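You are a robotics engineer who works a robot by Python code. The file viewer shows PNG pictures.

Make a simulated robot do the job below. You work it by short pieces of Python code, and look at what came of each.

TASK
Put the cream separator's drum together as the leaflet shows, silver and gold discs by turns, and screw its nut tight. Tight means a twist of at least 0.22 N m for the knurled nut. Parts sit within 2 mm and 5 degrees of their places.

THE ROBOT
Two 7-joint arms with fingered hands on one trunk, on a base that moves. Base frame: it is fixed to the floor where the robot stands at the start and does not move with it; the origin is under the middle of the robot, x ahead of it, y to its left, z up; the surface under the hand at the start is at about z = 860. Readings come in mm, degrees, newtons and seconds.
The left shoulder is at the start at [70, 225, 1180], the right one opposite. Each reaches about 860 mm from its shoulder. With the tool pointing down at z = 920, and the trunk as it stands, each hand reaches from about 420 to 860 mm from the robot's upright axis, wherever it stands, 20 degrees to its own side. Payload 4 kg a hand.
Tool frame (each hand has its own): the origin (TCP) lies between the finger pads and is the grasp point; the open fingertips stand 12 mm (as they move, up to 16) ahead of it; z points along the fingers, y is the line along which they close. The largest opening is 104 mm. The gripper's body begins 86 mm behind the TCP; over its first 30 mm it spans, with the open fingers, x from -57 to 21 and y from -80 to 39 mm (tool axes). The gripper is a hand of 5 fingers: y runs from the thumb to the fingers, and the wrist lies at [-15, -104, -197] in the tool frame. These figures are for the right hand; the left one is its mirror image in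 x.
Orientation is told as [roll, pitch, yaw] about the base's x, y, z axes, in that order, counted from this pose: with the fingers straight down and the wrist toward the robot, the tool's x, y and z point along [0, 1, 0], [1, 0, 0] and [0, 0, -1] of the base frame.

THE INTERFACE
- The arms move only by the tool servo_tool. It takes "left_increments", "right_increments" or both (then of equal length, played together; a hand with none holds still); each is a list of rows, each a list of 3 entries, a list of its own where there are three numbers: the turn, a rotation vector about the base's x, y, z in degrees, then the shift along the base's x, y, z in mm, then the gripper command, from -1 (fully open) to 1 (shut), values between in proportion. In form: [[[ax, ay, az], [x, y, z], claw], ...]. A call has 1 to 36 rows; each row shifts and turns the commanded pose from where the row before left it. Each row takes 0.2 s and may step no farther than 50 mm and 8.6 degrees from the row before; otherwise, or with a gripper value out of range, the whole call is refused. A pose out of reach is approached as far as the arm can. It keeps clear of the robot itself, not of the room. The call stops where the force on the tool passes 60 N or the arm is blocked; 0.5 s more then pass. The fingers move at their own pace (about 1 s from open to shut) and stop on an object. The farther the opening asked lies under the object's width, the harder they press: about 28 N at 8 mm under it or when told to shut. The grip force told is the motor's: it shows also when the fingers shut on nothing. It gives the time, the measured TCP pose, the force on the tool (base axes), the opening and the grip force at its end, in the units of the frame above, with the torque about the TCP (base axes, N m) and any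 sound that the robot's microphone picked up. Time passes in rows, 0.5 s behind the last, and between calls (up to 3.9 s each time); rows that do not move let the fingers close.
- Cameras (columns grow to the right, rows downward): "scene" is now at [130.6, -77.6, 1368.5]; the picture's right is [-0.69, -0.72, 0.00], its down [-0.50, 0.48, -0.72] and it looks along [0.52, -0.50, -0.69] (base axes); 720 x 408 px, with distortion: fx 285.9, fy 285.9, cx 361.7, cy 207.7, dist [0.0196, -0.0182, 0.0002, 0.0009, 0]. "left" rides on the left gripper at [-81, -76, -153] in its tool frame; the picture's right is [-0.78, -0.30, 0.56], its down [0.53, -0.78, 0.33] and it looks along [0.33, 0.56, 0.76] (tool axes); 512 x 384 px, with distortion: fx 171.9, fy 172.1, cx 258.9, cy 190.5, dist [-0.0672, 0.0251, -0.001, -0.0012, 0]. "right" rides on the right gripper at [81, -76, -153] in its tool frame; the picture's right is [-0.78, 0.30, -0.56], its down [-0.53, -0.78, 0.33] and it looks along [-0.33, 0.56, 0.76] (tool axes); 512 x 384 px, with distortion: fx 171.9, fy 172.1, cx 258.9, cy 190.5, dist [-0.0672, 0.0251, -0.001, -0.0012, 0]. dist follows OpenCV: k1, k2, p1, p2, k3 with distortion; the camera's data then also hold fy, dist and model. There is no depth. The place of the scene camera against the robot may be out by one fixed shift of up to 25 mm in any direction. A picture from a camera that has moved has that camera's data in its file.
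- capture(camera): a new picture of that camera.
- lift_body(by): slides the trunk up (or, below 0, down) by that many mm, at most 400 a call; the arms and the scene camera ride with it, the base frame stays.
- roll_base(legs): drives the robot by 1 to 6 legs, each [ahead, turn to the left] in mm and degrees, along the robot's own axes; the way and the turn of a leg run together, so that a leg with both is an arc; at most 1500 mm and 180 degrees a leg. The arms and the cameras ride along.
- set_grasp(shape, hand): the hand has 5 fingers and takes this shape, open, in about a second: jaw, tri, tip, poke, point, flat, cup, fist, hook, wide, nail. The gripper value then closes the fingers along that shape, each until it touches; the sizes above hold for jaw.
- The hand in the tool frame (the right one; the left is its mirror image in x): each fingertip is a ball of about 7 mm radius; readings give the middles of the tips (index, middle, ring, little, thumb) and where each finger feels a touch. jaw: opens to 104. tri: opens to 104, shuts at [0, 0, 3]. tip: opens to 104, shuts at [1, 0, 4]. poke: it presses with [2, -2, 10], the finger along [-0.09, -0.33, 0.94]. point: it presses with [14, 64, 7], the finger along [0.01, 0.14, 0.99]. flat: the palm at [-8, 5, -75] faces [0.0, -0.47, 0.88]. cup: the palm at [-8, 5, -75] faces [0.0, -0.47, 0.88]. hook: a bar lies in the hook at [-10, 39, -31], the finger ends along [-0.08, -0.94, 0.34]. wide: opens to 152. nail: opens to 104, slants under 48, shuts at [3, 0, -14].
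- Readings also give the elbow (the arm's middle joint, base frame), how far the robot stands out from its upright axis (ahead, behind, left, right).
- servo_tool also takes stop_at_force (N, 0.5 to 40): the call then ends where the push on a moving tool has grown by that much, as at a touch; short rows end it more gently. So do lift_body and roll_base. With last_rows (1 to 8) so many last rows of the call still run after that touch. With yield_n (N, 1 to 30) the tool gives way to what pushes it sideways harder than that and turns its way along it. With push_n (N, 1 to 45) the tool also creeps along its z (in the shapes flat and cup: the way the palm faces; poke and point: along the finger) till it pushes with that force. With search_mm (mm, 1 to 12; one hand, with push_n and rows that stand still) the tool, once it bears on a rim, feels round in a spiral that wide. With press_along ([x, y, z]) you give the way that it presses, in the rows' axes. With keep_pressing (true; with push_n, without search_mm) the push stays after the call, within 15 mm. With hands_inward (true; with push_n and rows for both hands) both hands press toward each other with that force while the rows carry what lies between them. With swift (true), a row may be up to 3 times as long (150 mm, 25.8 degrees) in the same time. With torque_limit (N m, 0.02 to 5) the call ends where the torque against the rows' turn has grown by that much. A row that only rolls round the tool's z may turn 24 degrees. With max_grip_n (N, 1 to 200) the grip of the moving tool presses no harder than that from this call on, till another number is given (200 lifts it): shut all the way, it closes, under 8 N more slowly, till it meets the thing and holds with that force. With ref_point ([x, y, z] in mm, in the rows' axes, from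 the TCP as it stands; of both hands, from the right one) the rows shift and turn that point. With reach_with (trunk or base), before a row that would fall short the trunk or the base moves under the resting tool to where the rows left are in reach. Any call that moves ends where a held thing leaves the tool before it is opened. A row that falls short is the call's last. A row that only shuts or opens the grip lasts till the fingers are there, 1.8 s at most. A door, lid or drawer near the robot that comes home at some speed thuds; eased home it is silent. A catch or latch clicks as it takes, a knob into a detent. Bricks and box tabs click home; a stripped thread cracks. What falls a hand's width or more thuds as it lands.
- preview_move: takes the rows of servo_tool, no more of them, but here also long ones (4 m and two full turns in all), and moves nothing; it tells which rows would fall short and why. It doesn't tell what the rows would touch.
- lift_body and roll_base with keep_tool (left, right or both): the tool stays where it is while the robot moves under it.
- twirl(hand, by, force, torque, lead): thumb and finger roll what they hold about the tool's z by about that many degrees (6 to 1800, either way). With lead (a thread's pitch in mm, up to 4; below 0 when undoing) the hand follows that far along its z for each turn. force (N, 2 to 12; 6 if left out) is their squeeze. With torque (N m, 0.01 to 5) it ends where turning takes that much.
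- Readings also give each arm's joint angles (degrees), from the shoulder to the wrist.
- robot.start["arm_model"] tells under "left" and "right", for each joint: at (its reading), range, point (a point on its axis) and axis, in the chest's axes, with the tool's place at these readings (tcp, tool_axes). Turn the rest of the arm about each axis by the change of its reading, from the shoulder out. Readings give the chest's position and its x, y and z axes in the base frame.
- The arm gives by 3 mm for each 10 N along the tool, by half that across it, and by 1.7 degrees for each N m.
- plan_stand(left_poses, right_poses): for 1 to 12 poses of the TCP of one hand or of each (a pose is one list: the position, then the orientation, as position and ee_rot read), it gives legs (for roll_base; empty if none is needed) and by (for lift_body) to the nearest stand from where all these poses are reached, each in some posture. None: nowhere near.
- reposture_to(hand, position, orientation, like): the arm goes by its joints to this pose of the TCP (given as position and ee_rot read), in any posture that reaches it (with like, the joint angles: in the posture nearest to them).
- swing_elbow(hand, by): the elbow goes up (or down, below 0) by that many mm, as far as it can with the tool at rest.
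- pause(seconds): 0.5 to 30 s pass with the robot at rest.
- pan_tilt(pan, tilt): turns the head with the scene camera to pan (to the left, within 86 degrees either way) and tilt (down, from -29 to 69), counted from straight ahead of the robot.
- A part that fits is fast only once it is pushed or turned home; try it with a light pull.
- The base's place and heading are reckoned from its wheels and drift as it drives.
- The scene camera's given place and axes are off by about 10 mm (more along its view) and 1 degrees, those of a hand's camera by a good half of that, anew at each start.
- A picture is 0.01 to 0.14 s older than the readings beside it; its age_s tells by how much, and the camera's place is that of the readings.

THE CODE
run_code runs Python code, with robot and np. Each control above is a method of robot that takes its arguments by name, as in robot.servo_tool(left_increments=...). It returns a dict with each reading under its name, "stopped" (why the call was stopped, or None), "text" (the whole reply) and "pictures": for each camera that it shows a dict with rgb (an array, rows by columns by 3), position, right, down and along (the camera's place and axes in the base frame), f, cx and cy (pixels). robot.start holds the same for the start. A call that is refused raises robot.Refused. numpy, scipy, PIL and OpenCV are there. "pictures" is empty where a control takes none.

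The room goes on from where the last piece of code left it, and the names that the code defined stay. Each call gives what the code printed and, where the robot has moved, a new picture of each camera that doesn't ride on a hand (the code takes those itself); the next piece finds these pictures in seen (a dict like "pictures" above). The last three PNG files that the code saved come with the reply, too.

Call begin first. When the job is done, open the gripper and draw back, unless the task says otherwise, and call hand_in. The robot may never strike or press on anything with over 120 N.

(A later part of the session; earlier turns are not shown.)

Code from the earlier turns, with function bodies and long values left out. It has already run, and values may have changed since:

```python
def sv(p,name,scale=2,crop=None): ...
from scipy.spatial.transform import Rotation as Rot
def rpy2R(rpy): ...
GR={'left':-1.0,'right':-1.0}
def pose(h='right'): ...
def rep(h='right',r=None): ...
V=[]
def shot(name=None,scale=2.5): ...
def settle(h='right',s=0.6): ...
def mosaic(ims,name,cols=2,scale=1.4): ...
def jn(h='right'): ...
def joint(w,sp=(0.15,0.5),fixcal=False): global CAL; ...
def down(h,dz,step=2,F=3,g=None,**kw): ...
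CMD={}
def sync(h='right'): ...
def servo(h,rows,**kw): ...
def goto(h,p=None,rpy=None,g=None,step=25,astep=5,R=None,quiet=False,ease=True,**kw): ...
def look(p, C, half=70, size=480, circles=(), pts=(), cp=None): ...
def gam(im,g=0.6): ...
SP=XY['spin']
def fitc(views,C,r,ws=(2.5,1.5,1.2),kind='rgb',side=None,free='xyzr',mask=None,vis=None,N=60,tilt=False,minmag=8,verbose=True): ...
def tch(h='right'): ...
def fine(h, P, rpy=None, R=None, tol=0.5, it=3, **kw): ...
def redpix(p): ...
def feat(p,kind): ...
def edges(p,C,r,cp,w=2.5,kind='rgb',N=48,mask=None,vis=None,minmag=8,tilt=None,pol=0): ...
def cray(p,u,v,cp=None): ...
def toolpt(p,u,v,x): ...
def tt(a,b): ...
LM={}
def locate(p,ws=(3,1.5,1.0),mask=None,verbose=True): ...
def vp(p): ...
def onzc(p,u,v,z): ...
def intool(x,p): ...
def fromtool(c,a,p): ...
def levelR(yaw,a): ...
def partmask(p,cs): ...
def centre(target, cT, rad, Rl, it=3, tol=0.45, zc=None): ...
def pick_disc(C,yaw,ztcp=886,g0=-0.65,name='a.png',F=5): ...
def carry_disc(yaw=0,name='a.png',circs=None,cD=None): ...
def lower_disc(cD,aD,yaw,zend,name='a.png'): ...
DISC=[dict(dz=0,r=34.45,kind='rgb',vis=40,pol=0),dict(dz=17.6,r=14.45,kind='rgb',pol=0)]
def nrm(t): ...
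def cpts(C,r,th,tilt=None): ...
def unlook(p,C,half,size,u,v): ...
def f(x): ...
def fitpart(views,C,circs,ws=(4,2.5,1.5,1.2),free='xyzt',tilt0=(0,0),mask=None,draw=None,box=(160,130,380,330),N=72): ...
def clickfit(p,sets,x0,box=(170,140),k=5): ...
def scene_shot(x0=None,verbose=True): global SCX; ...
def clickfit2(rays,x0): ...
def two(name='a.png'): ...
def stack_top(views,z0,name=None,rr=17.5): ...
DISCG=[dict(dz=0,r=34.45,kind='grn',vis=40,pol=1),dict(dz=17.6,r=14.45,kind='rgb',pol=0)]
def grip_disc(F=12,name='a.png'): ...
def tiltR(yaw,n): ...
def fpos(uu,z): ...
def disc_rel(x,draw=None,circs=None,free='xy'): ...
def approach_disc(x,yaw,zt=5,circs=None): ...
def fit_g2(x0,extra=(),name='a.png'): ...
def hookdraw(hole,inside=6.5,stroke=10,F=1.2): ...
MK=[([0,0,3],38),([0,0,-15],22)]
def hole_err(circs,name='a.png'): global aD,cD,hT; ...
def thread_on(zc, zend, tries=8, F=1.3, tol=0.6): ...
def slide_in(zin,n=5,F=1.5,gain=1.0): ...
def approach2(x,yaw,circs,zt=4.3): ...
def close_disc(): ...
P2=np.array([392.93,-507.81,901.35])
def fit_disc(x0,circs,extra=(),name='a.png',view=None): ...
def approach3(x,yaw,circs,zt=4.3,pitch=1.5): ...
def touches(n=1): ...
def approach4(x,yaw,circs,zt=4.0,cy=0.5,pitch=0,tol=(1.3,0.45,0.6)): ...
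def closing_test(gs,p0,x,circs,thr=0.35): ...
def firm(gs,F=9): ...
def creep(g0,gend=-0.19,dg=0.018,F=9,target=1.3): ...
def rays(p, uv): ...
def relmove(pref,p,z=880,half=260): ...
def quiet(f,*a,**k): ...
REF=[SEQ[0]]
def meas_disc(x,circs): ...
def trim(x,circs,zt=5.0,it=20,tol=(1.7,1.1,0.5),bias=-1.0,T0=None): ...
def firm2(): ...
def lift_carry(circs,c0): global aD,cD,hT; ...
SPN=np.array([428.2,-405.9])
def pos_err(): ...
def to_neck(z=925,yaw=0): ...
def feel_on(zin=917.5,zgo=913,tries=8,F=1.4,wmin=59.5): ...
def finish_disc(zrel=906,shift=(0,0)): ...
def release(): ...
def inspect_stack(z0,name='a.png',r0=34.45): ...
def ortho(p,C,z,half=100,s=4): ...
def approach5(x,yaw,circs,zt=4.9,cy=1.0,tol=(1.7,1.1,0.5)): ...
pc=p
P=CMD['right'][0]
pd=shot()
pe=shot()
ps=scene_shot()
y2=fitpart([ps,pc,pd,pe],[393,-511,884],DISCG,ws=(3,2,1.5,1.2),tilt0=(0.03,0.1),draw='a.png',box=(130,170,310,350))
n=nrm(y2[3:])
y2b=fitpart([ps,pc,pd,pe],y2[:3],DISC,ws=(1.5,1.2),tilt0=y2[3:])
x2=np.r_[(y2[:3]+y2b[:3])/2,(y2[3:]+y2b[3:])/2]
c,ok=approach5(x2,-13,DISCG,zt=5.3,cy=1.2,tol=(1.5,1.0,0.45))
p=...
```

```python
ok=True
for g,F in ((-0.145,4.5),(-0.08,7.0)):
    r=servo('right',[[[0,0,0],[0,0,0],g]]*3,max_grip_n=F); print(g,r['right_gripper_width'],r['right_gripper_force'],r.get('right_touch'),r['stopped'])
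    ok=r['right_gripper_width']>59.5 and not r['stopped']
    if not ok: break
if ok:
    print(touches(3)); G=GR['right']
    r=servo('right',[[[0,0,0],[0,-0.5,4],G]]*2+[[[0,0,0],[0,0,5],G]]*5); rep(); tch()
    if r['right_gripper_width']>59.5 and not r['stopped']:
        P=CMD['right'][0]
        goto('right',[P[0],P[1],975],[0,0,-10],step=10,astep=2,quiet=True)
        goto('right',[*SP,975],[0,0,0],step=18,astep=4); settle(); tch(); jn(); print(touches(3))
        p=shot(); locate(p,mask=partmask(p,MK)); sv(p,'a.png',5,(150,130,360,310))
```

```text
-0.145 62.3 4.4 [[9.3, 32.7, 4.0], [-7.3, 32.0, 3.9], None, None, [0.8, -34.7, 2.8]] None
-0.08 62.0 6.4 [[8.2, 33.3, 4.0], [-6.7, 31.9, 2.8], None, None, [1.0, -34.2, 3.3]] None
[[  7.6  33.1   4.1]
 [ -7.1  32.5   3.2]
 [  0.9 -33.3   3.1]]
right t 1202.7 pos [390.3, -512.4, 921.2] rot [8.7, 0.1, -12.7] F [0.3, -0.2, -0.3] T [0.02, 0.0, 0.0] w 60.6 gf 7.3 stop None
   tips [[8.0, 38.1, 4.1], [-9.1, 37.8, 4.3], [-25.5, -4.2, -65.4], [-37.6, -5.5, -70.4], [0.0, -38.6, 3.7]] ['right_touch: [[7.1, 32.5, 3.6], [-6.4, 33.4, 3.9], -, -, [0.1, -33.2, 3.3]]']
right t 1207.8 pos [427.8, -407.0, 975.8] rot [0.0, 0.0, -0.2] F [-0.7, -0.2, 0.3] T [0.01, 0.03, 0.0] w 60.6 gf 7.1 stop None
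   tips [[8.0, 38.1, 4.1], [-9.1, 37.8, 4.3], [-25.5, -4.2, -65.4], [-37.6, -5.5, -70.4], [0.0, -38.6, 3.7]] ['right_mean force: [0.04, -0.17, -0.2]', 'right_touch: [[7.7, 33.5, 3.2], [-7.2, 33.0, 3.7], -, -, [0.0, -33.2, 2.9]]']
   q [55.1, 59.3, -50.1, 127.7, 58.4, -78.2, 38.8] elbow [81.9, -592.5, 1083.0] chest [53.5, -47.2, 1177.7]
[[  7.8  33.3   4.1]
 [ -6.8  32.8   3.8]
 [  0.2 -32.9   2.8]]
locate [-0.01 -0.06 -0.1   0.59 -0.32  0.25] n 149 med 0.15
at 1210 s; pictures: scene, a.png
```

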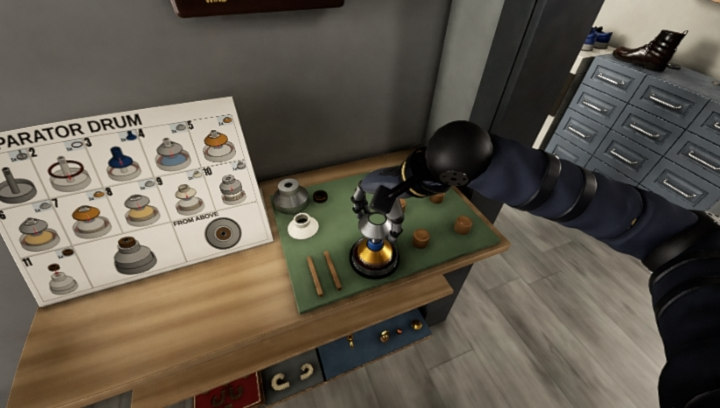

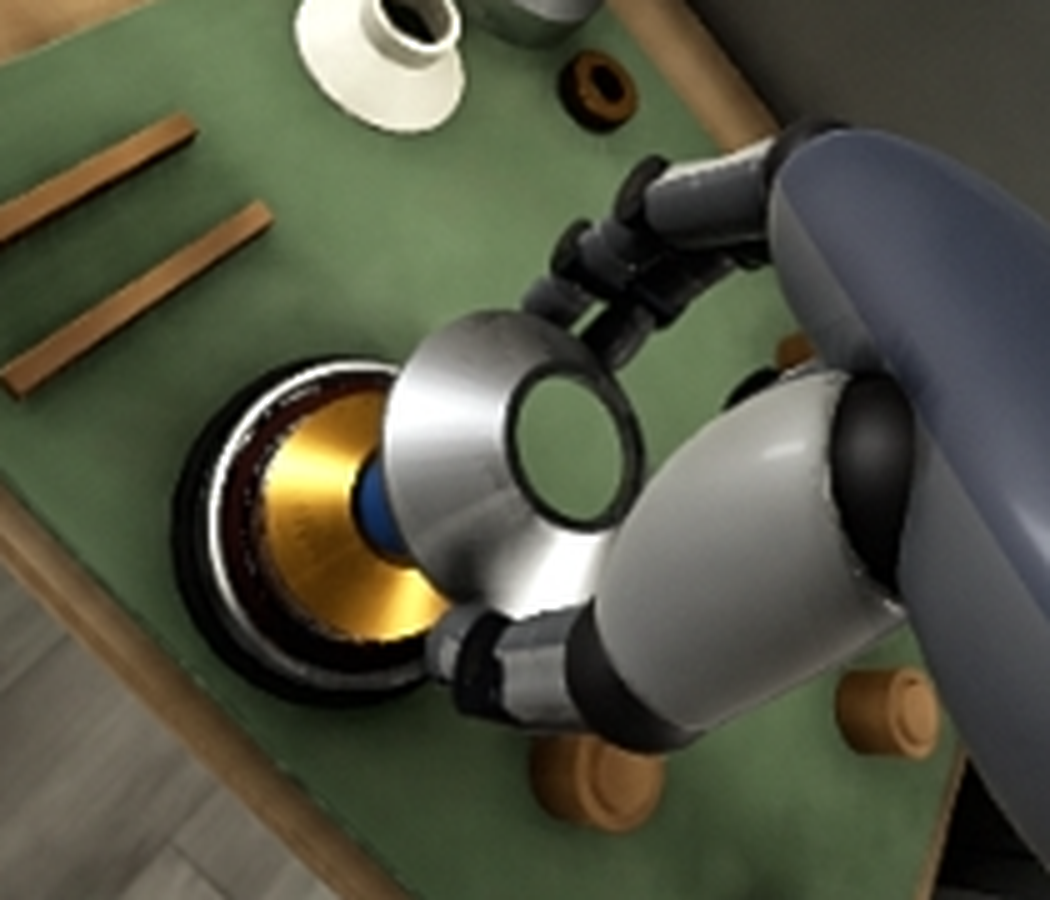

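```python
hT=np.array([0.7,-0.2,-12.0])
to_neck(); res=feel_on(tries=10,F=1.3); print(res); tch(); sv(V[-1],'b.png',5,(170,140,340,310))
if res:
    e=SPN-(V[-1]['tcp_true']+V[-1]['Rt_true']@hT)[:2]
    if finish_disc(zrel=907.5,shift=e*0.4):
        release(); p,ps=inspect_stack(900)
```

```text
right t 1213.1 pos [428.2, -408.7, 930.4] rot [0.0, 0.0, -0.2] F [0.1, -0.2, -0.6] T [-0.06, 0.02, 0.0] w 60.6 gf 6.8 stop None
 try 0 err [-0.   1.4] z 930.6 F [0.18, -0.25, -0.68] touch z [3.7, 4.1, None, None, 2.2]
 try 1 err [-0.3 -0.3] z 913.3 F [0.18, 0.1, 0.22] touch z [3.8, 3.0, None, None, 3.9]
True
   tips [[8.9, 37.7, 3.7], [-9.8, 36.5, 3.3], [-25.5, -4.2, -65.4], [-37.6, -5.5, -70.4], [0.0, -38.6, 3.7]] ['right_mean force: [0.18, 0.1, 0.22]', 'right_touch: [[9.3, 32.8, 3.8], [-7.2, 32.1, 3.0], -, -, [-0.3, -33.6, 3.9]]']
right t 1224.5 pos [427.3, -407.2, 905.7] rot [0.0, 0.0, -0.2] F [0.8, -0.1, 0.5] T [0.02, -0.03, 0.0] w 60.8 gf 7.4 stop None
[0.7 0.3] [ 427.7 -406.9  905.6]
   tips [[8.9, 37.7, 3.7], [-9.8, 36.5, 3.3], [-25.5, -4.2, -65.4], [-37.6, -5.5, -70.4], [0.0, -38.6, 3.7]] ['right_mean force: [0.2, -0.24, -0.16]', 'right_touch: [[9.5, 33.2, 4.1], [-6.9, 32.2, 3.6], -, -, [-0.3, -34.6, 3.4]]']
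right t 1226.8 pos [427.5, -407.2, 905.7] rot [0.0, 0.0, -0.2] F [0.6, 0.1, 0.0] T [-0.01, 0.0, 0.0] w 77.5 gf 0.0 stop None
locate [ 0.1   0.03  0.02 -0.93  0.69 -0.52] n 193 med 0.17
scene [ -1.2   0.3  -0.    7.  -11.5  -6.8] 191 0.18
at 1232 s; pictures: scene, b.png, a.png
```

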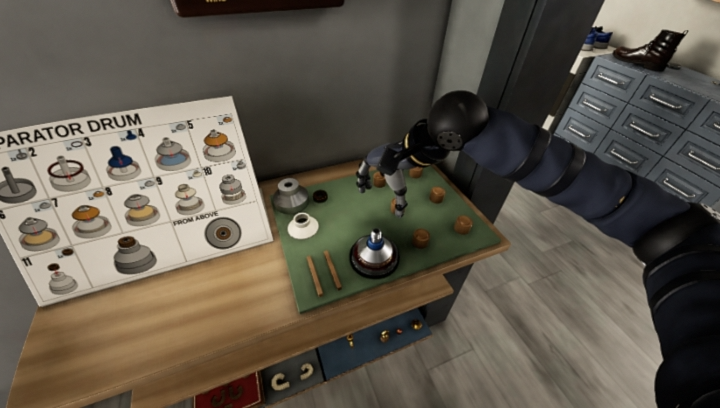

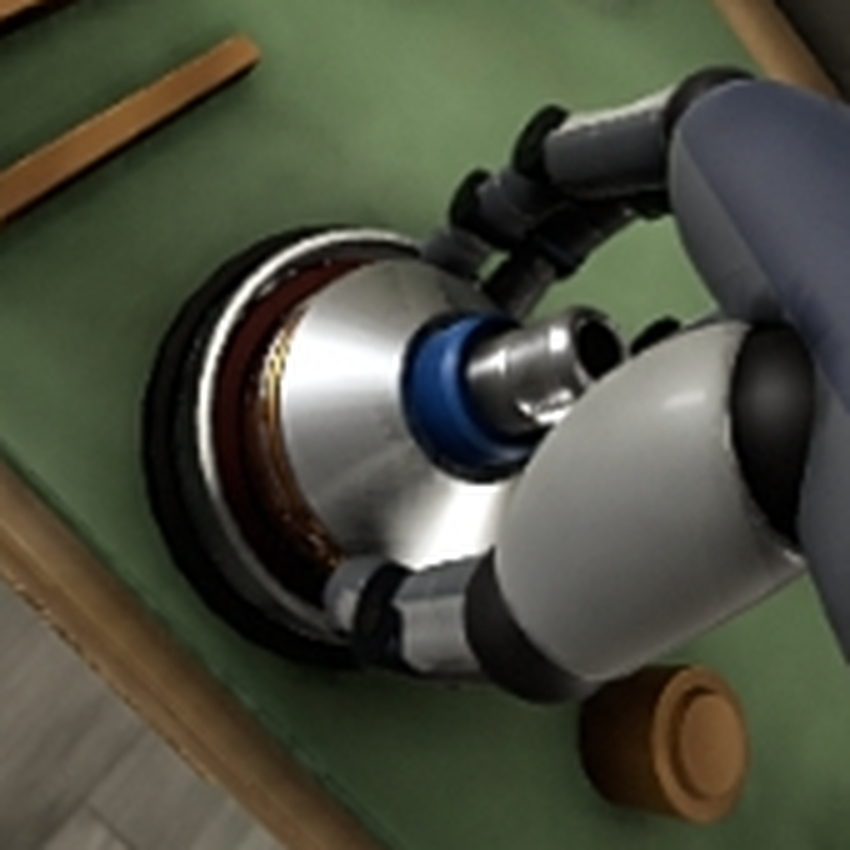

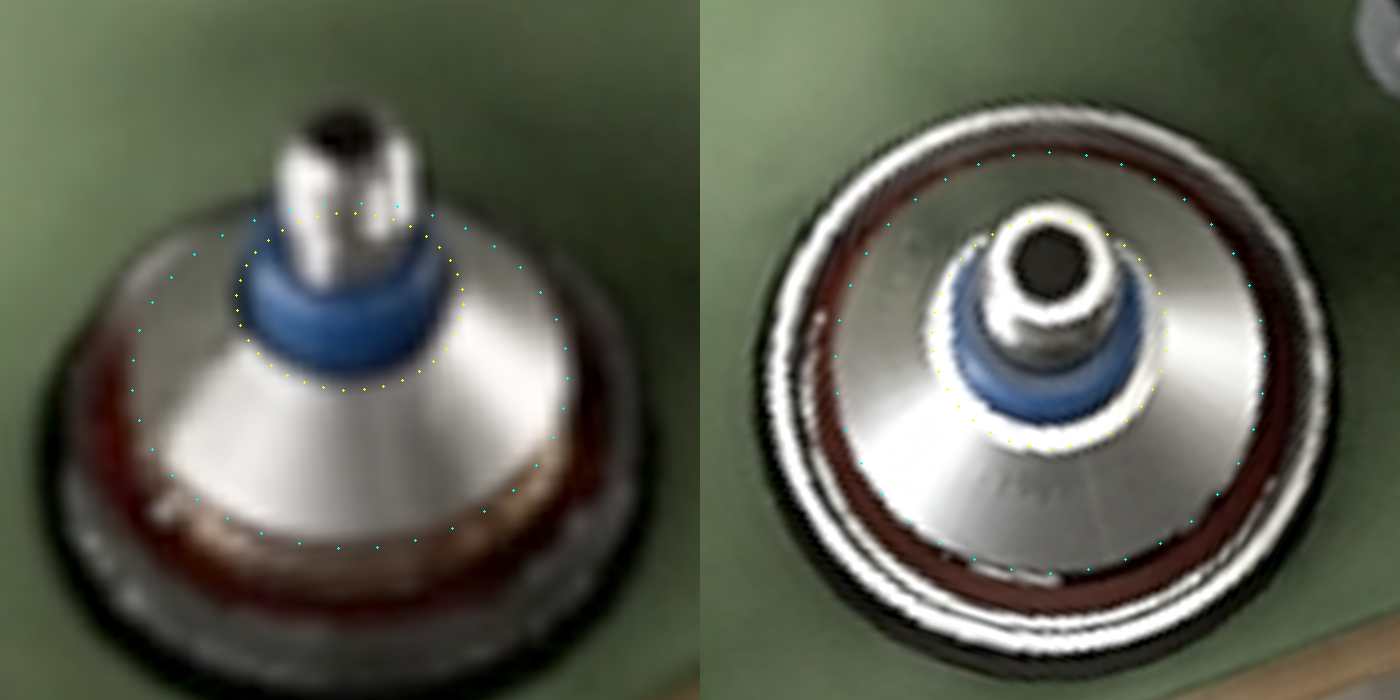

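```python
vs=[p]
for P_ in ([520,-470,990],[590,-420,990],[620,-400,990]):
    goto('right',P_,[0,0,0],step=18,quiet=True); settle(); q=shot(); locate(q); vs.append(q)
jn(); ps=scene_shot()
mosaic([gam(look(q,[593.4,-339.5,888],50,500),.9) for q in (ps,vs[1],vs[2],vs[3])]+[gam(look(q,[493,-543,895],30,500),.9) for q in (vs[0],vs[1])],'a.png',3,1)
```

```text
locate [ 0.01 -0.09  0.    0.28 -1.11 -0.76] n 182 med 0.13
locate [ 0.02 -0.01 -0.05  0.33  0.18  0.25] n 171 med 0.09
locate [ 0.02  0.03 -0.02  1.4   0.91  0.89] n 173 med 0.11
   q [70.2, 30.3, -56.9, 85.9, 54.6, -76.8, 24.9] elbow [244.5, -524.0, 1087.7] chest [55.6, -46.3, 1176.0]
scene [-1.1  0.3 -0.4  6.1 -8.5 -4.5] 197 0.2
at 1240 s; pictures: scene, a.png
```

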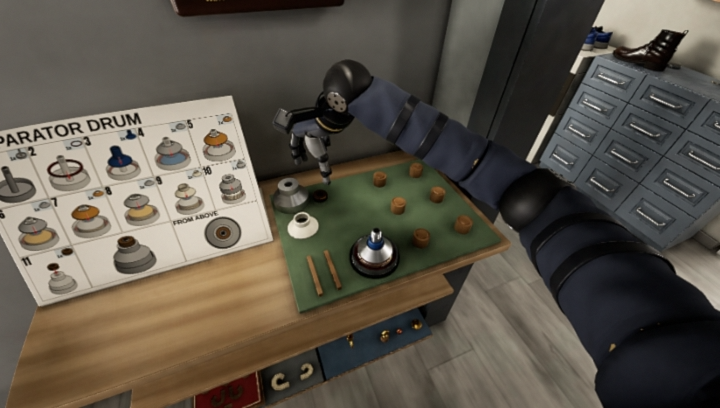

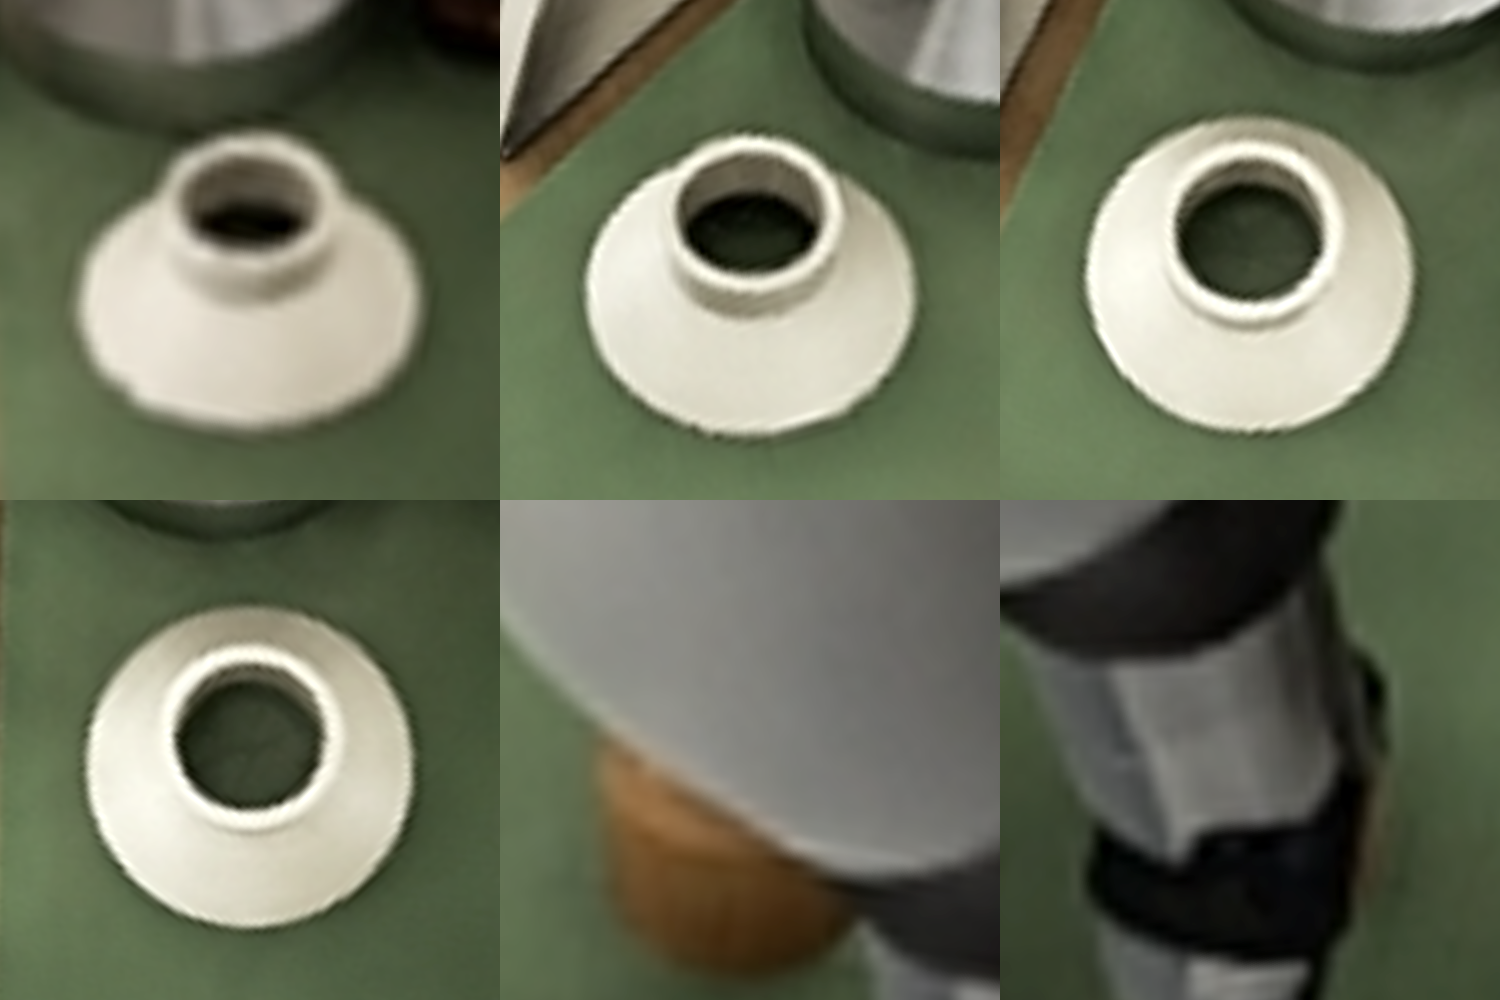

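```python
WH=[{'dz':0,'r':34.17,'kind':'rgb','vis':40,'pol':0},{'dz':27.5,'r':14.4,'kind':'rgb','pol':0}]
xw=fitpart([ps]+vs,[593.4,-339.5,874.2],WH,ws=(2,1.5,1.2))
goto('right',[*SP,990],[0,0,0],g=-0.65,step=18,quiet=True)
RF={}
for z in (975,962,948,935):
    goto('right',[*SP,z],[0,0,0],step=6,stop_at_force=3,quiet=True); settle(); q=shot(); locate(q); RF[z]=q
for a,b in ((975,962),(962,948),(948,935)):
    t,n_=relmove(RF[a],RF[b]); print(a,b,t.round(2),(RF[b]['cp'][0]-RF[a]['cp'][0]).round(2),n_)
sv(RF[962],'a.png',2.5)
goto('right',[*SP,990],step=12,quiet=True)
```

```text
part [ 593.4 -339.5  874.2] rel axis [164.2  66. ] tilt [-0.2 -0. ] n 686 med 0.13
locate [ 0.02  0.11 -0.16 -0.02  0.1   0.31] n 176 med 0.17
locate [ 0.08  0.06 -0.05 -0.41  0.71  0.31] n 171 med 0.15
locate [ 0.04  0.07 -0.13 -1.1   0.44 -0.08] n 161 med 0.14
locate [ 0.02  0.19 -0.06  0.94  1.06  0.04] n 155 med 0.13
975 962 [ -0.18   0.42 -13.86] [ -0.16   0.1  -13.86] 6502
962 948 [ -0.76  -0.11 -13.48] [ -0.75  -0.17 -13.64] 6653
948 935 [  1.13  -0.23 -13.27] [  0.84   0.21 -13.06] 6664
at 1256 s; pictures: scene, a.png
```

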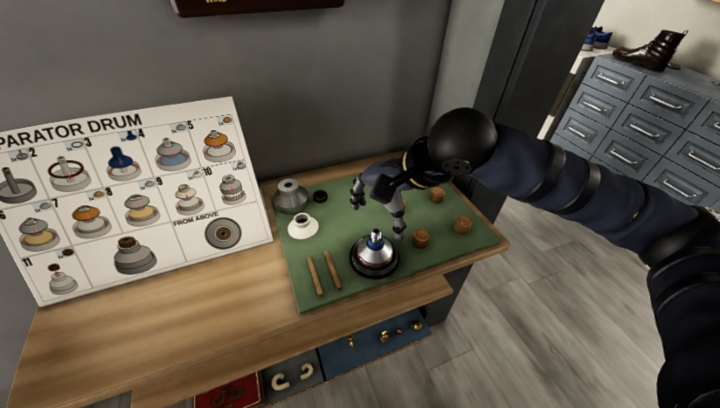

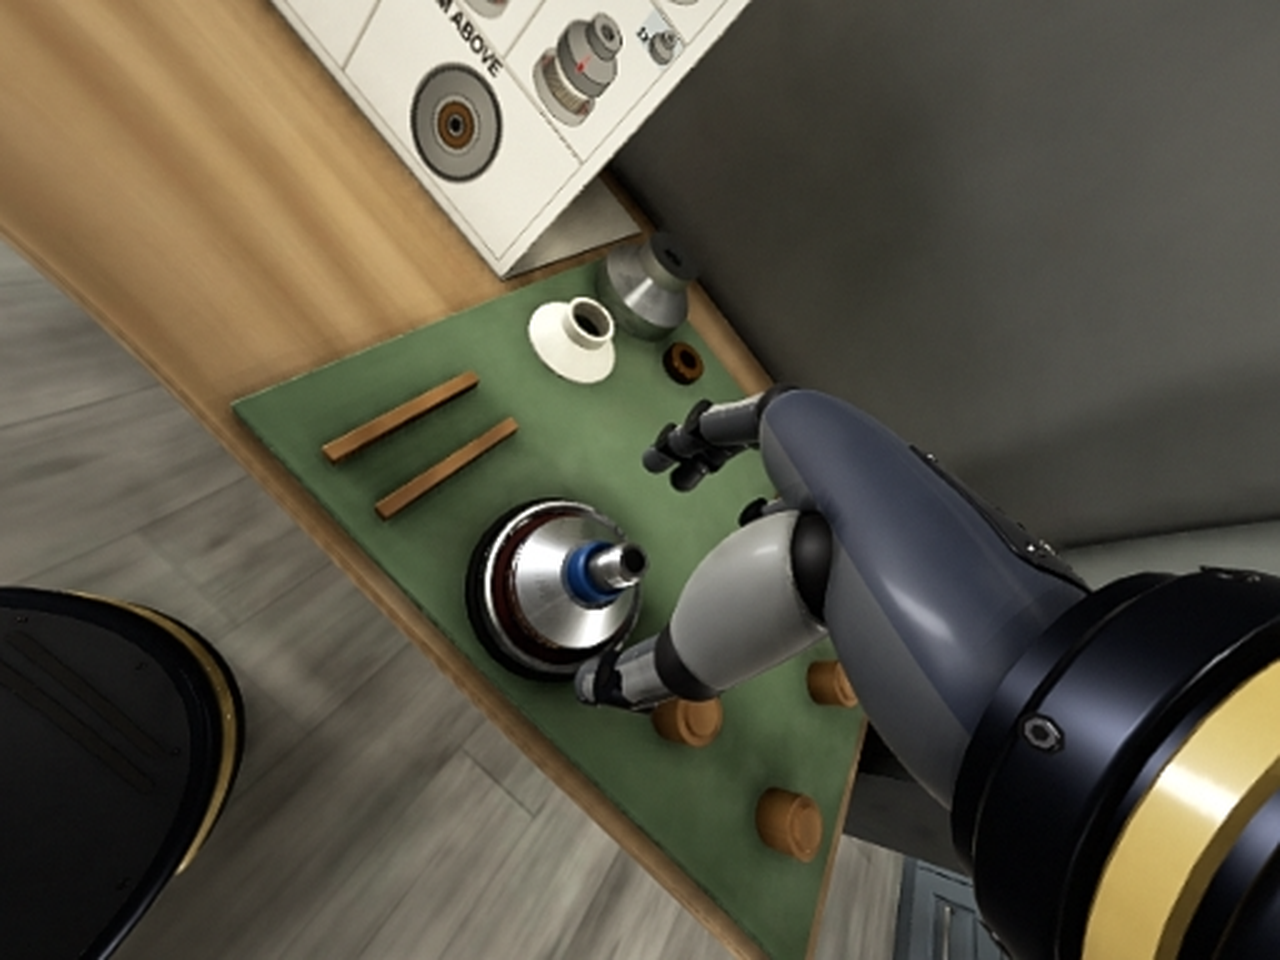

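```python
xw[3:]=0
yaw=8; R=rpy2R([0,0,yaw]); Tt=np.r_[xw[:2],901.5]-R@np.array([0,0.3,0])
goto('right',np.r_[Tt[:2],990],R=R,g=-0.1,step=18,quiet=True)
goto('right',Tt+[0,0,45],step=12,quiet=True); goto('right',Tt+[0,0,15],step=6,stop_at_force=3,quiet=True); goto('right',Tt,step=2,stop_at_force=2.5); tch(); jn()
settle(); p=shot(); locate(p,mask=partmask(p,[([0,0,3],5)])); REF[0]=p
y=fitpart([p],xw[:3],WH,ws=(2,1.5,1.2),free='xy',draw='a.png',box=(170,130,360,320),mask=partmask(p,[([0,25,3],14),([0,-30,3],9)])); print(intool(y,p))
ps=scene_shot(); mosaic([gam(look(ps,[620,-345,910],90,700),.75)],'b.png',1,1)
```

```text
right t 1265.7 pos [592.6, -342.1, 901.9] rot [-0.2, 0.0, 7.9] F [-0.6, 0.4, 0.2] T [-0.02, -0.02, -0.04] w 58.0 gf 0.0 stop None
   tips [[8.5, 35.7, 4.1], [-9.4, 35.9, 4.2], [-24.4, -6.0, -55.9], [-36.4, -8.4, -62.3], [-0.2, -37.3, 3.6]] []
   q [59.9, 30.0, -60.7, 93.4, 48.7, -69.5, 25.3] elbow [226.4, -516.3, 1036.3] chest [53.5, -47.9, 1176.4]
locate [-0.   -0.01  0.   -0.05  0.59 -1.2 ] n 51 med 0.15
part [ 593.3 -339.6  874.2] rel axis [164.1  66. ] tilt [0. 0.] n 53 med 0.13
(array([ 1.80957605,  1.10333434, 26.416078  ]), array([-3.58841814e-03,  2.26330358e-04, -9.99993536e-01]))
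scene [-1.4  0.3 -0.   6.3 -9.7 -7.5] 113 0.24
at 1266 s; pictures: scene, a.png, b.png
```

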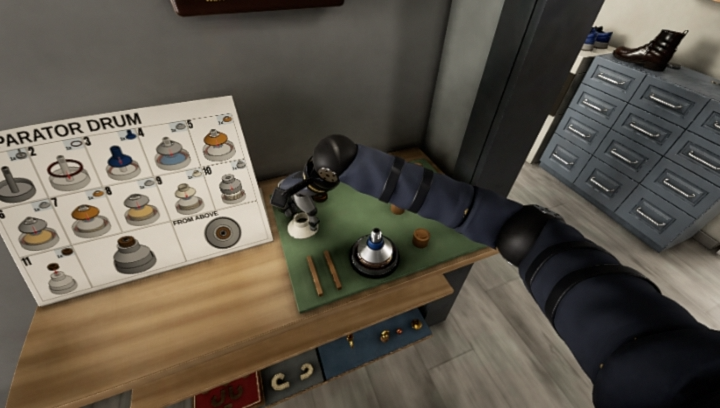

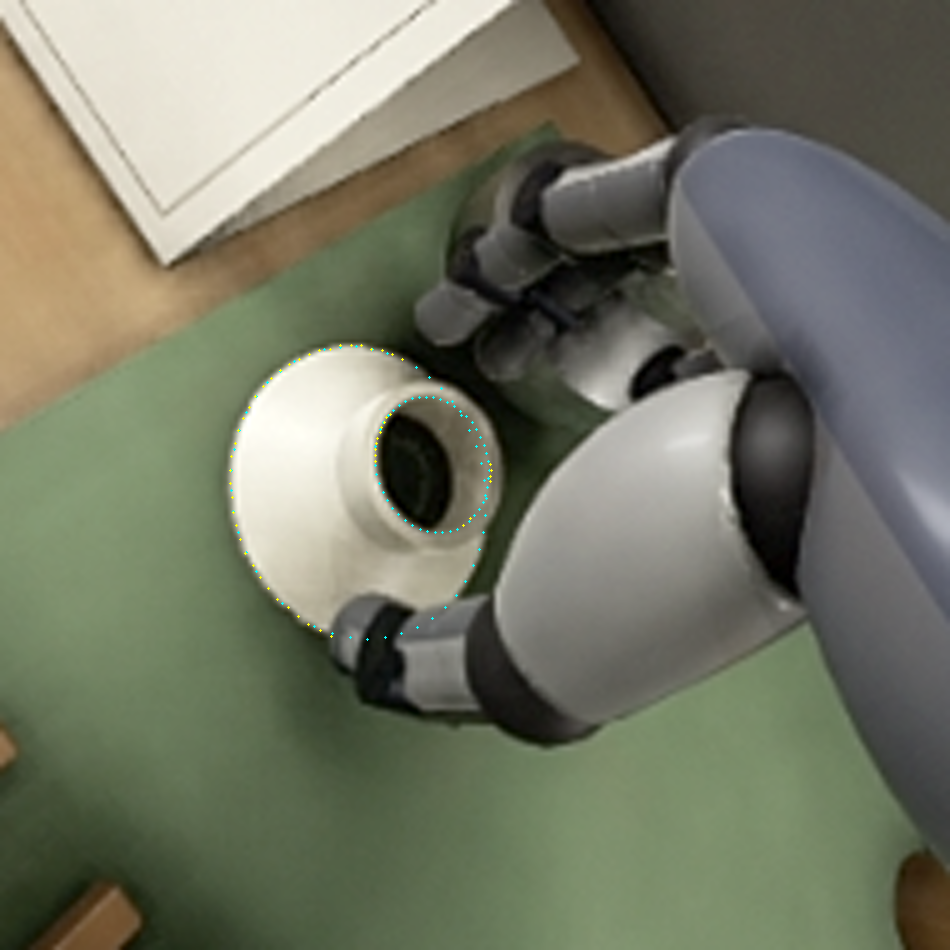

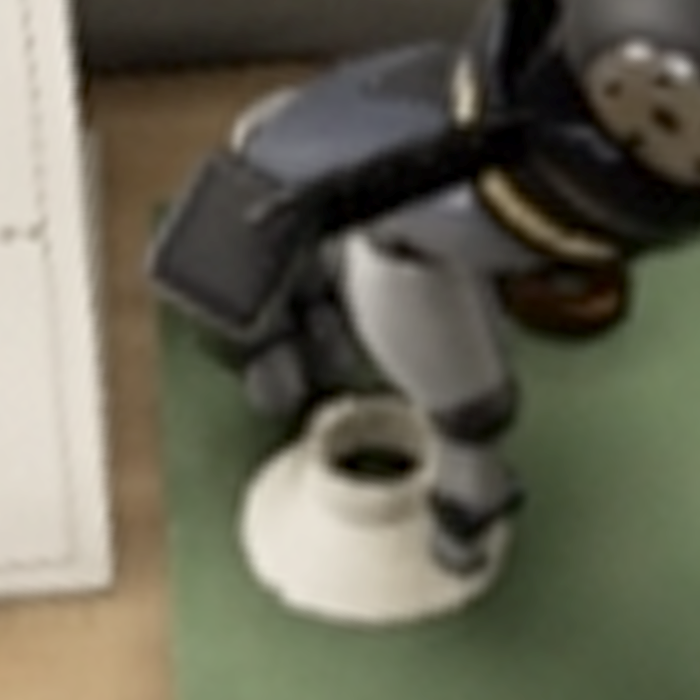

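```python
d=pose('right')[1]@np.array([1.6,0.8,0]); servo('right',[[[0,0,0],(d/2).tolist(),-0.1]]*2); settle()
servo('right',[[[0,0,0],[0,0,0],g] for g in (0,0.07,0.14,0.2,0.2)]); rep()
p=shot(); locate(p,mask=partmask(p,[([0,0,3],5)]))
WM=[([0,20,3],14),([0,-26,3],9)]
y=fitpart([p],xw[:3],WH,ws=(2,1.5,1.2),free='xy',mask=partmask(p,WM)); c,a=intool(y,p); print(c,a)
if abs(c[0])<2.2 and abs(c[1])<2.5 and 25<c[2]<28.8:
    LM.pop('w_rim'); LM.pop('w_in')
    g=0.2
    while g<0.5:
        g+=0.02; r=servo('right',[[[0,0,0],[0,0,0],round(g,3)]]*2,max_grip_n=4)
        if r.get('right_touch'): print(round(g,2),r['right_gripper_width'],r['right_gripper_force'],r.get('right_touch'))
        if r['right_gripper_force']>1.5: break
    print(touches(3)); rep(); tch()
p=shot(); sv(p,'a.png',5,(170,130,360,320))
```

```text
right t 1269.2 pos [593.1, -339.4, 901.4] rot [-0.2, 0.0, 7.9] F [0.6, -0.1, -0.3] T [-0.05, 0.0, -0.01] w 41.3 gf 0.1 stop None
locate [-0.01 -0.02  0.05 -1.18 -1.01 -0.79] n 52 med 0.17
part [ 593.4 -339.5  874.2] rel axis [164.2  66. ] tilt [0. 0.] n 45 med 0.15
[ 0.821736    1.58421693 26.42999926] [-3.64869023e-03  4.12886141e-04 -9.99993258e-01]
0.4 31.9 3.7 [[7.0, 17.3, 3.7], [-7.3, 17.8, 4.5], None, None, [-0.5, -15.9, 3.0]]
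[[  6.1  16.8   4.3]
 [ -6.9  16.9   3.8]
 [  0.2 -17.    3.4]]
right t 1278.6 pos [593.2, -339.3, 901.8] rot [-0.2, 0.0, 7.9] F [0.4, 0.1, 0.9] T [0.01, -0.02, 0.03] w 29.9 gf 0.9 stop None
   tips [[7.7, 21.8, 3.9], [-9.0, 23.2, 3.6], [-24.7, -6.8, -57.6], [-35.7, -8.3, -63.9], [0.0, -23.3, 2.7]] ['right_mean force: [-0.08, 0.06, 0.89]', 'right_touch: [[5.6, 16.1, 5.0], [-7.1, 16.8, 3.0], -, -, [-0.6, -17.1, 3.6]]']
at 1279 s; pictures: scene, a.png
```

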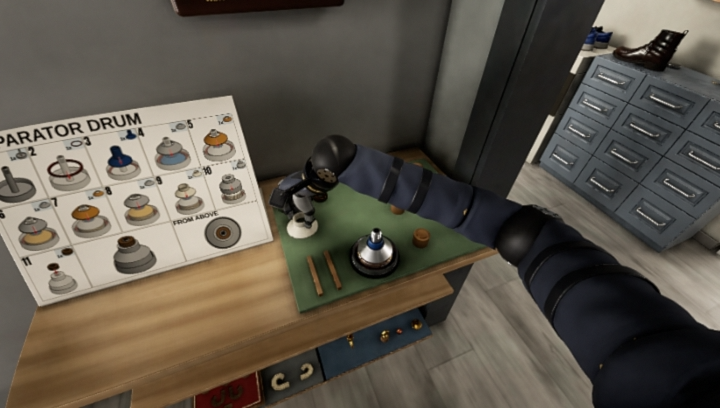

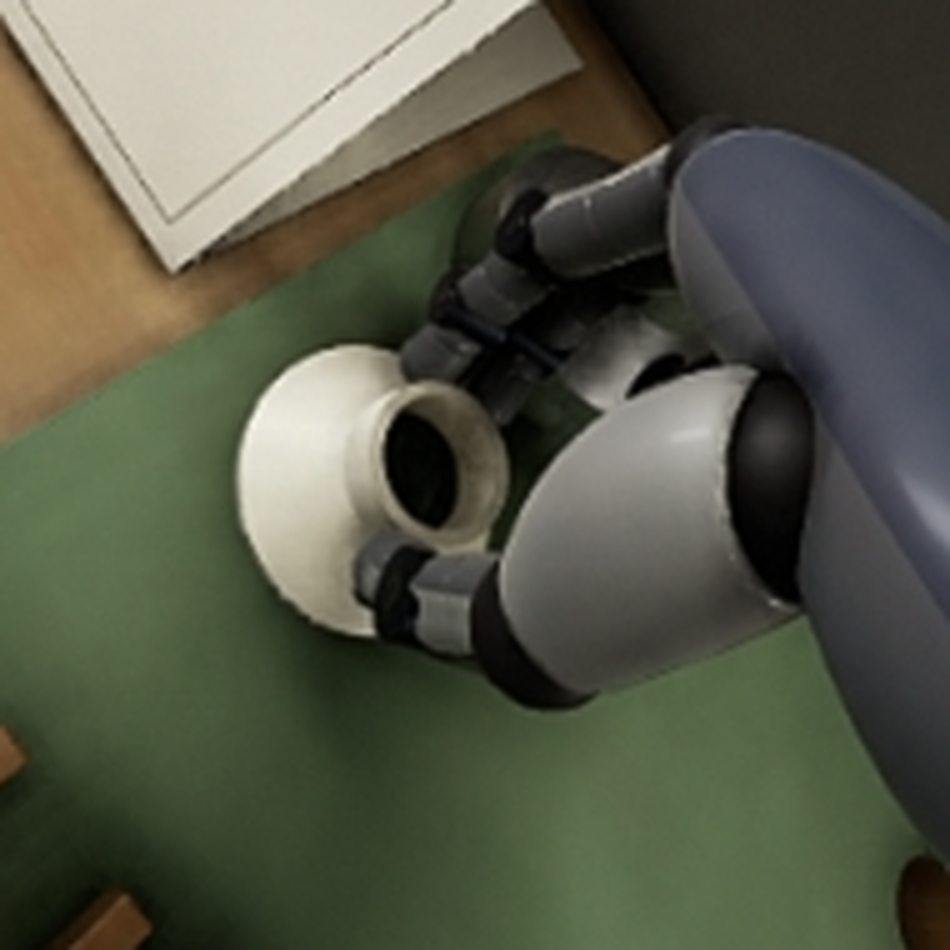

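```python
ok=True
for g,F in ((0.465,5),(0.54,8.5)):
    r=servo('right',[[[0,0,0],[0,0,0],g]]*3,max_grip_n=F); print(g,r['right_gripper_width'],r['right_gripper_force'],r.get('right_touch'),r['stopped'],r['right_wrist_force'])
    ok=r['right_gripper_width']>26.5 and not r['stopped']
    if not ok: break
if ok:
    G=GR['right']
    r=servo('right',[[[0,0,0],[0,0,4],G]]*2+[[[0,0,0],[0,0,6],G]]*3); rep(); tch()
    if not r['stopped']:
        P=CMD['right'][0]
        goto('right',[P[0]-15,P[1]-5,996],step=12,quiet=True)
        goto('right',[520,-440,996],[0,0,0],step=18,astep=3); settle(); tch()
        p=shot(); MK=[([0,0,26],38),([0,0,-5],26)]; locate(p,mask=partmask(p,MK))
        y=fitpart([p],p['tcp_true']+p['Rt_true']@np.array([0,0.5,26.4]),WH,ws=(2.5,1.5,1.2),draw='a.png',box=(170,130,360,320),free='xyt',mask=partmask(p,WM)); cD,aD=intool(y,p); print(cD.round(1),aD.round(3))
        ps=scene_shot(); y=fitpart([ps,p],y[:3],WH,ws=(2.5,1.5,1.2),tilt0=y[3:],free='xyt'); print(intool(y,p))
        mosaic([gam(look(ps,y[:3]+[0,0,15],60,700),.75)],'b.png',1,1)
```

```text
0.465 29.0 5.2 [[7.1, 17.5, 4.7], [-6.4, 17.2, 4.5], None, None, [-0.2, -17.6, 4.0]] None [-0.1, -0.3, 0.6]
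0.54 29.6 8.5 [[7.3, 15.5, 3.0], [-6.9, 16.4, 3.2], None, None, [0.5, -16.5, 3.2]] None [0.4, -0.2, 0.2]
right t 1281.7 pos [593.5, -337.0, 927.1] rot [-0.2, 0.0, 7.9] F [-0.2, 0.2, 0.6] T [0.0, 0.01, 0.0] w 29.5 gf 8.8 stop None
   tips [[9.4, 21.0, 4.6], [-9.0, 21.9, 4.0], [-25.6, -3.8, -64.7], [-36.7, -5.2, -69.7], [-0.3, -21.4, 3.6]] ['right_touch: [[6.6, 16.1, 5.1], [-7.7, 16.6, 3.9], -, -, [-0.1, -16.9, 2.8]]']
right t 1286.9 pos [519.3, -439.2, 997.5] rot [0.2, -0.1, 0.1] F [0.3, -0.4, 0.2] T [-0.04, -0.01, 0.0] w 29.5 gf 8.4 stop None
   tips [[9.4, 21.0, 4.6], [-8.7, 20.7, 4.3], [-25.6, -3.8, -64.7], [-36.7, -5.2, -69.7], [-0.1, -22.5, 3.0]] ['right_mean force: [0.05, 0.19, -0.34]', 'right_touch: [[6.9, 16.7, 4.4], [-7.4, 16.6, 4.4], -, -, [0.4, -16.8, 3.6]]']
locate [ 0.07 -0.02  0.03  0.33  0.31 -1.91] n 115 med 0.17
part [ 521.5 -439.9  969.3] rel axis [ 92.4 -34.4] tilt [ 0.6 -1.5] n 42 med 0.12
[-1.2  1.8 26.4] [ 0.03  -0.008 -1.   ]
scene [-1.3  0.2 -0.5  5.6 -6.5 -5.7] 135 0.19
part [ 521.3 -439.5  969.3] rel axis [ 92.1 -34. ] tilt [-1.5  1.9] n 171 med 0.26
(array([-0.83254705,  1.46838976, 26.39809028]), array([-0.02788654,  0.0283291 , -0.99920959]))
at 1288 s; pictures: scene, a.png, b.png
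```

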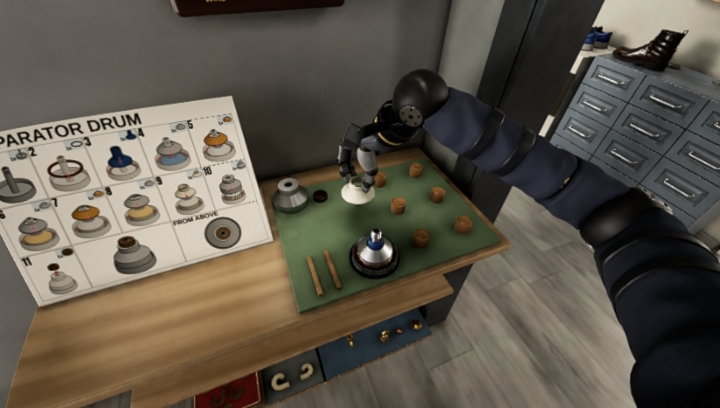

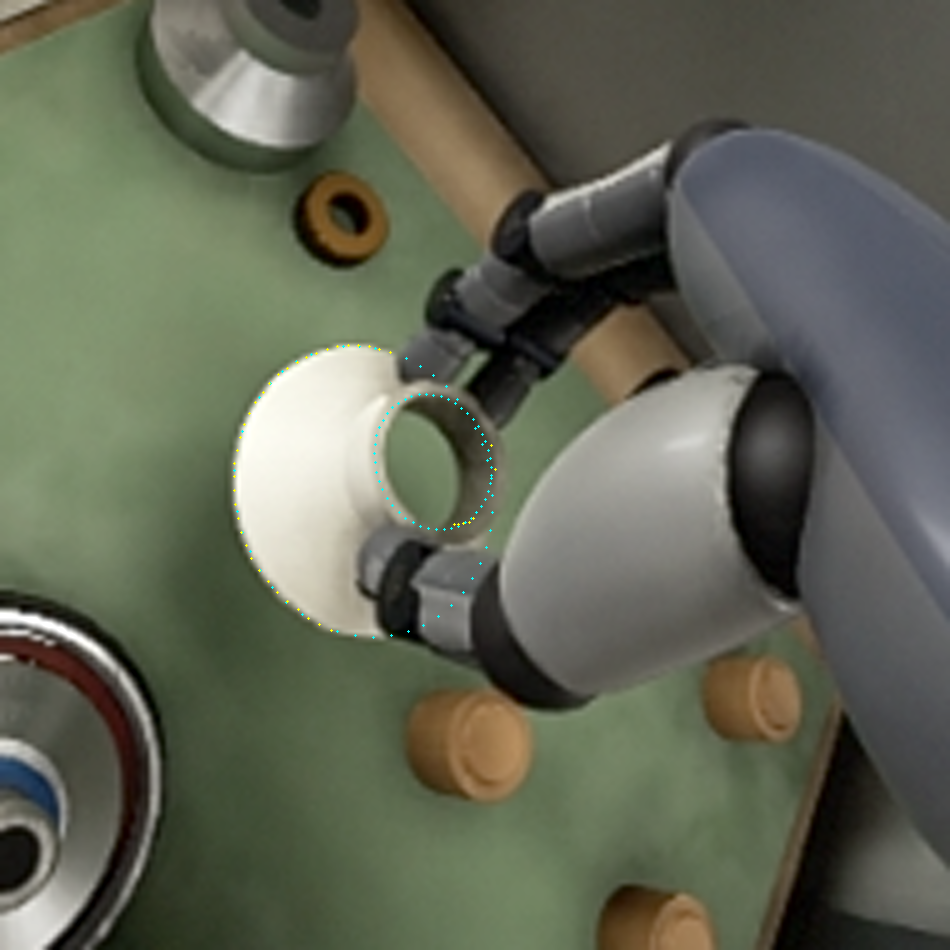

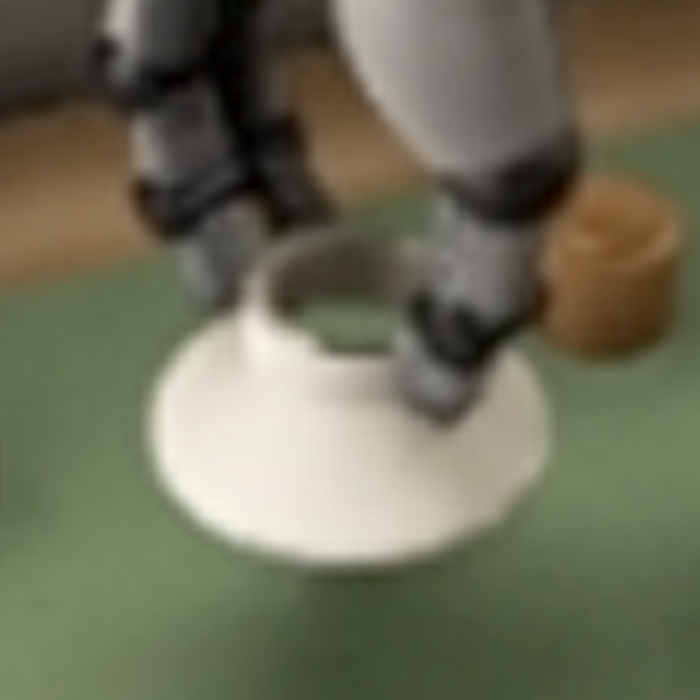

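```python
hT=np.array([0.2,0.9,12.4])
def loc2(p):
    k=min(RF,key=lambda z:abs(RF[z]['tcp'][2]-p['tcp'][2])); ref=RF[k]
    t,_=relmove(ref,p)
    p['cp']=(ref['cp'][0]+t,ref['cp'][1]); p['tcp_true']=ref['tcp_true']+t; p['Rt_true']=ref['Rt_true']
    # account for a change of the hand's orientation since the reference
    dR=Rot.from_matrix(p['Rt']@ref['Rt'].T).as_rotvec(degrees=True); return dR
def pos_err():
    settle(); p=shot(); locate(p,mask=partmask(p,MK),verbose=False)
    h=p['tcp_true']+p['Rt_true']@hT
    q=dict(p); dR=loc2(q); print('      locate-rel',(p['tcp_true']-q['tcp_true']).round(1),'dR',dR.round(1),'dp',p['dp'].round(1))
    return SPN-h[:2],p
Tt=np.r_[SPN,0]-rpy2R([0,0,0])@np.r_[hT[:2],0]
goto('right',Tt+[0,0,996],[0,0,0],step=15,quiet=True); settle()
goto('right',Tt+[0,0,976],step=4,stop_at_force=2,quiet=True); e,p=pos_err(); print(e)
r=goto('right',Tt+[*(e*0.5),950],step=3,ease=False,stop_at_force=2)
if not r['stopped']:
    res=feel_on(zin=939.5,zgo=935,tries=10,F=1.5,wmin=26.5); print(res)
tch(); p=shot(); sv(p,'a.png',5,(170,140,350,320))
```

```text
locate-rel [-1.8  0.1  0.4] dR [ 0.2 -0.1  0.3] dp [ 0.1  0.  -0.  -0.6  0.8 -0. ]
[1.73592497 0.93280389]
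right t 1295.1 pos [428.9, -406.6, 949.9] rot [0.2, -0.1, 0.1] F [0.3, 0.3, -0.1] T [-0.01, 0.02, 0.0] w 28.8 gf 8.3 stop None
      locate-rel [0.7 0.7 0.2] dR [ 0.2 -0.1  0.3] dp [ 0.   0.  -0.1 -1.2  0.8 -0.2]
 try 0 err [-0.4 -0.5] z 949.8 F [-0.07, 0.23, -0.13] touch z [4.0, 3.6, None, None, 3.0]
      locate-rel [-2.8 -0.7 -1.2] dR [ 0.2 -0.1  0.3] dp [ 0.   0.  -0.1 -0.1  0.7 -0.3]
 try 1 err [-0.1 -0.6] z 936.6 F [0.0, -0.02, -0.08] touch z [3.8, 3.5, None, None, 3.1]
True
   tips [[9.4, 21.0, 4.6], [-8.7, 20.7, 4.3], [-25.6, -3.8, -64.7], [-36.7, -5.2, -69.7], [-0.1, -22.5, 3.0]] ['right_mean force: [0.0, -0.02, -0.08]', 'right_touch: [[6.9, 17.6, 3.8], [-6.7, 16.6, 3.5], -, -, [0.4, -16.9, 3.1]]']
at 1303 s; pictures: scene, a.png
```

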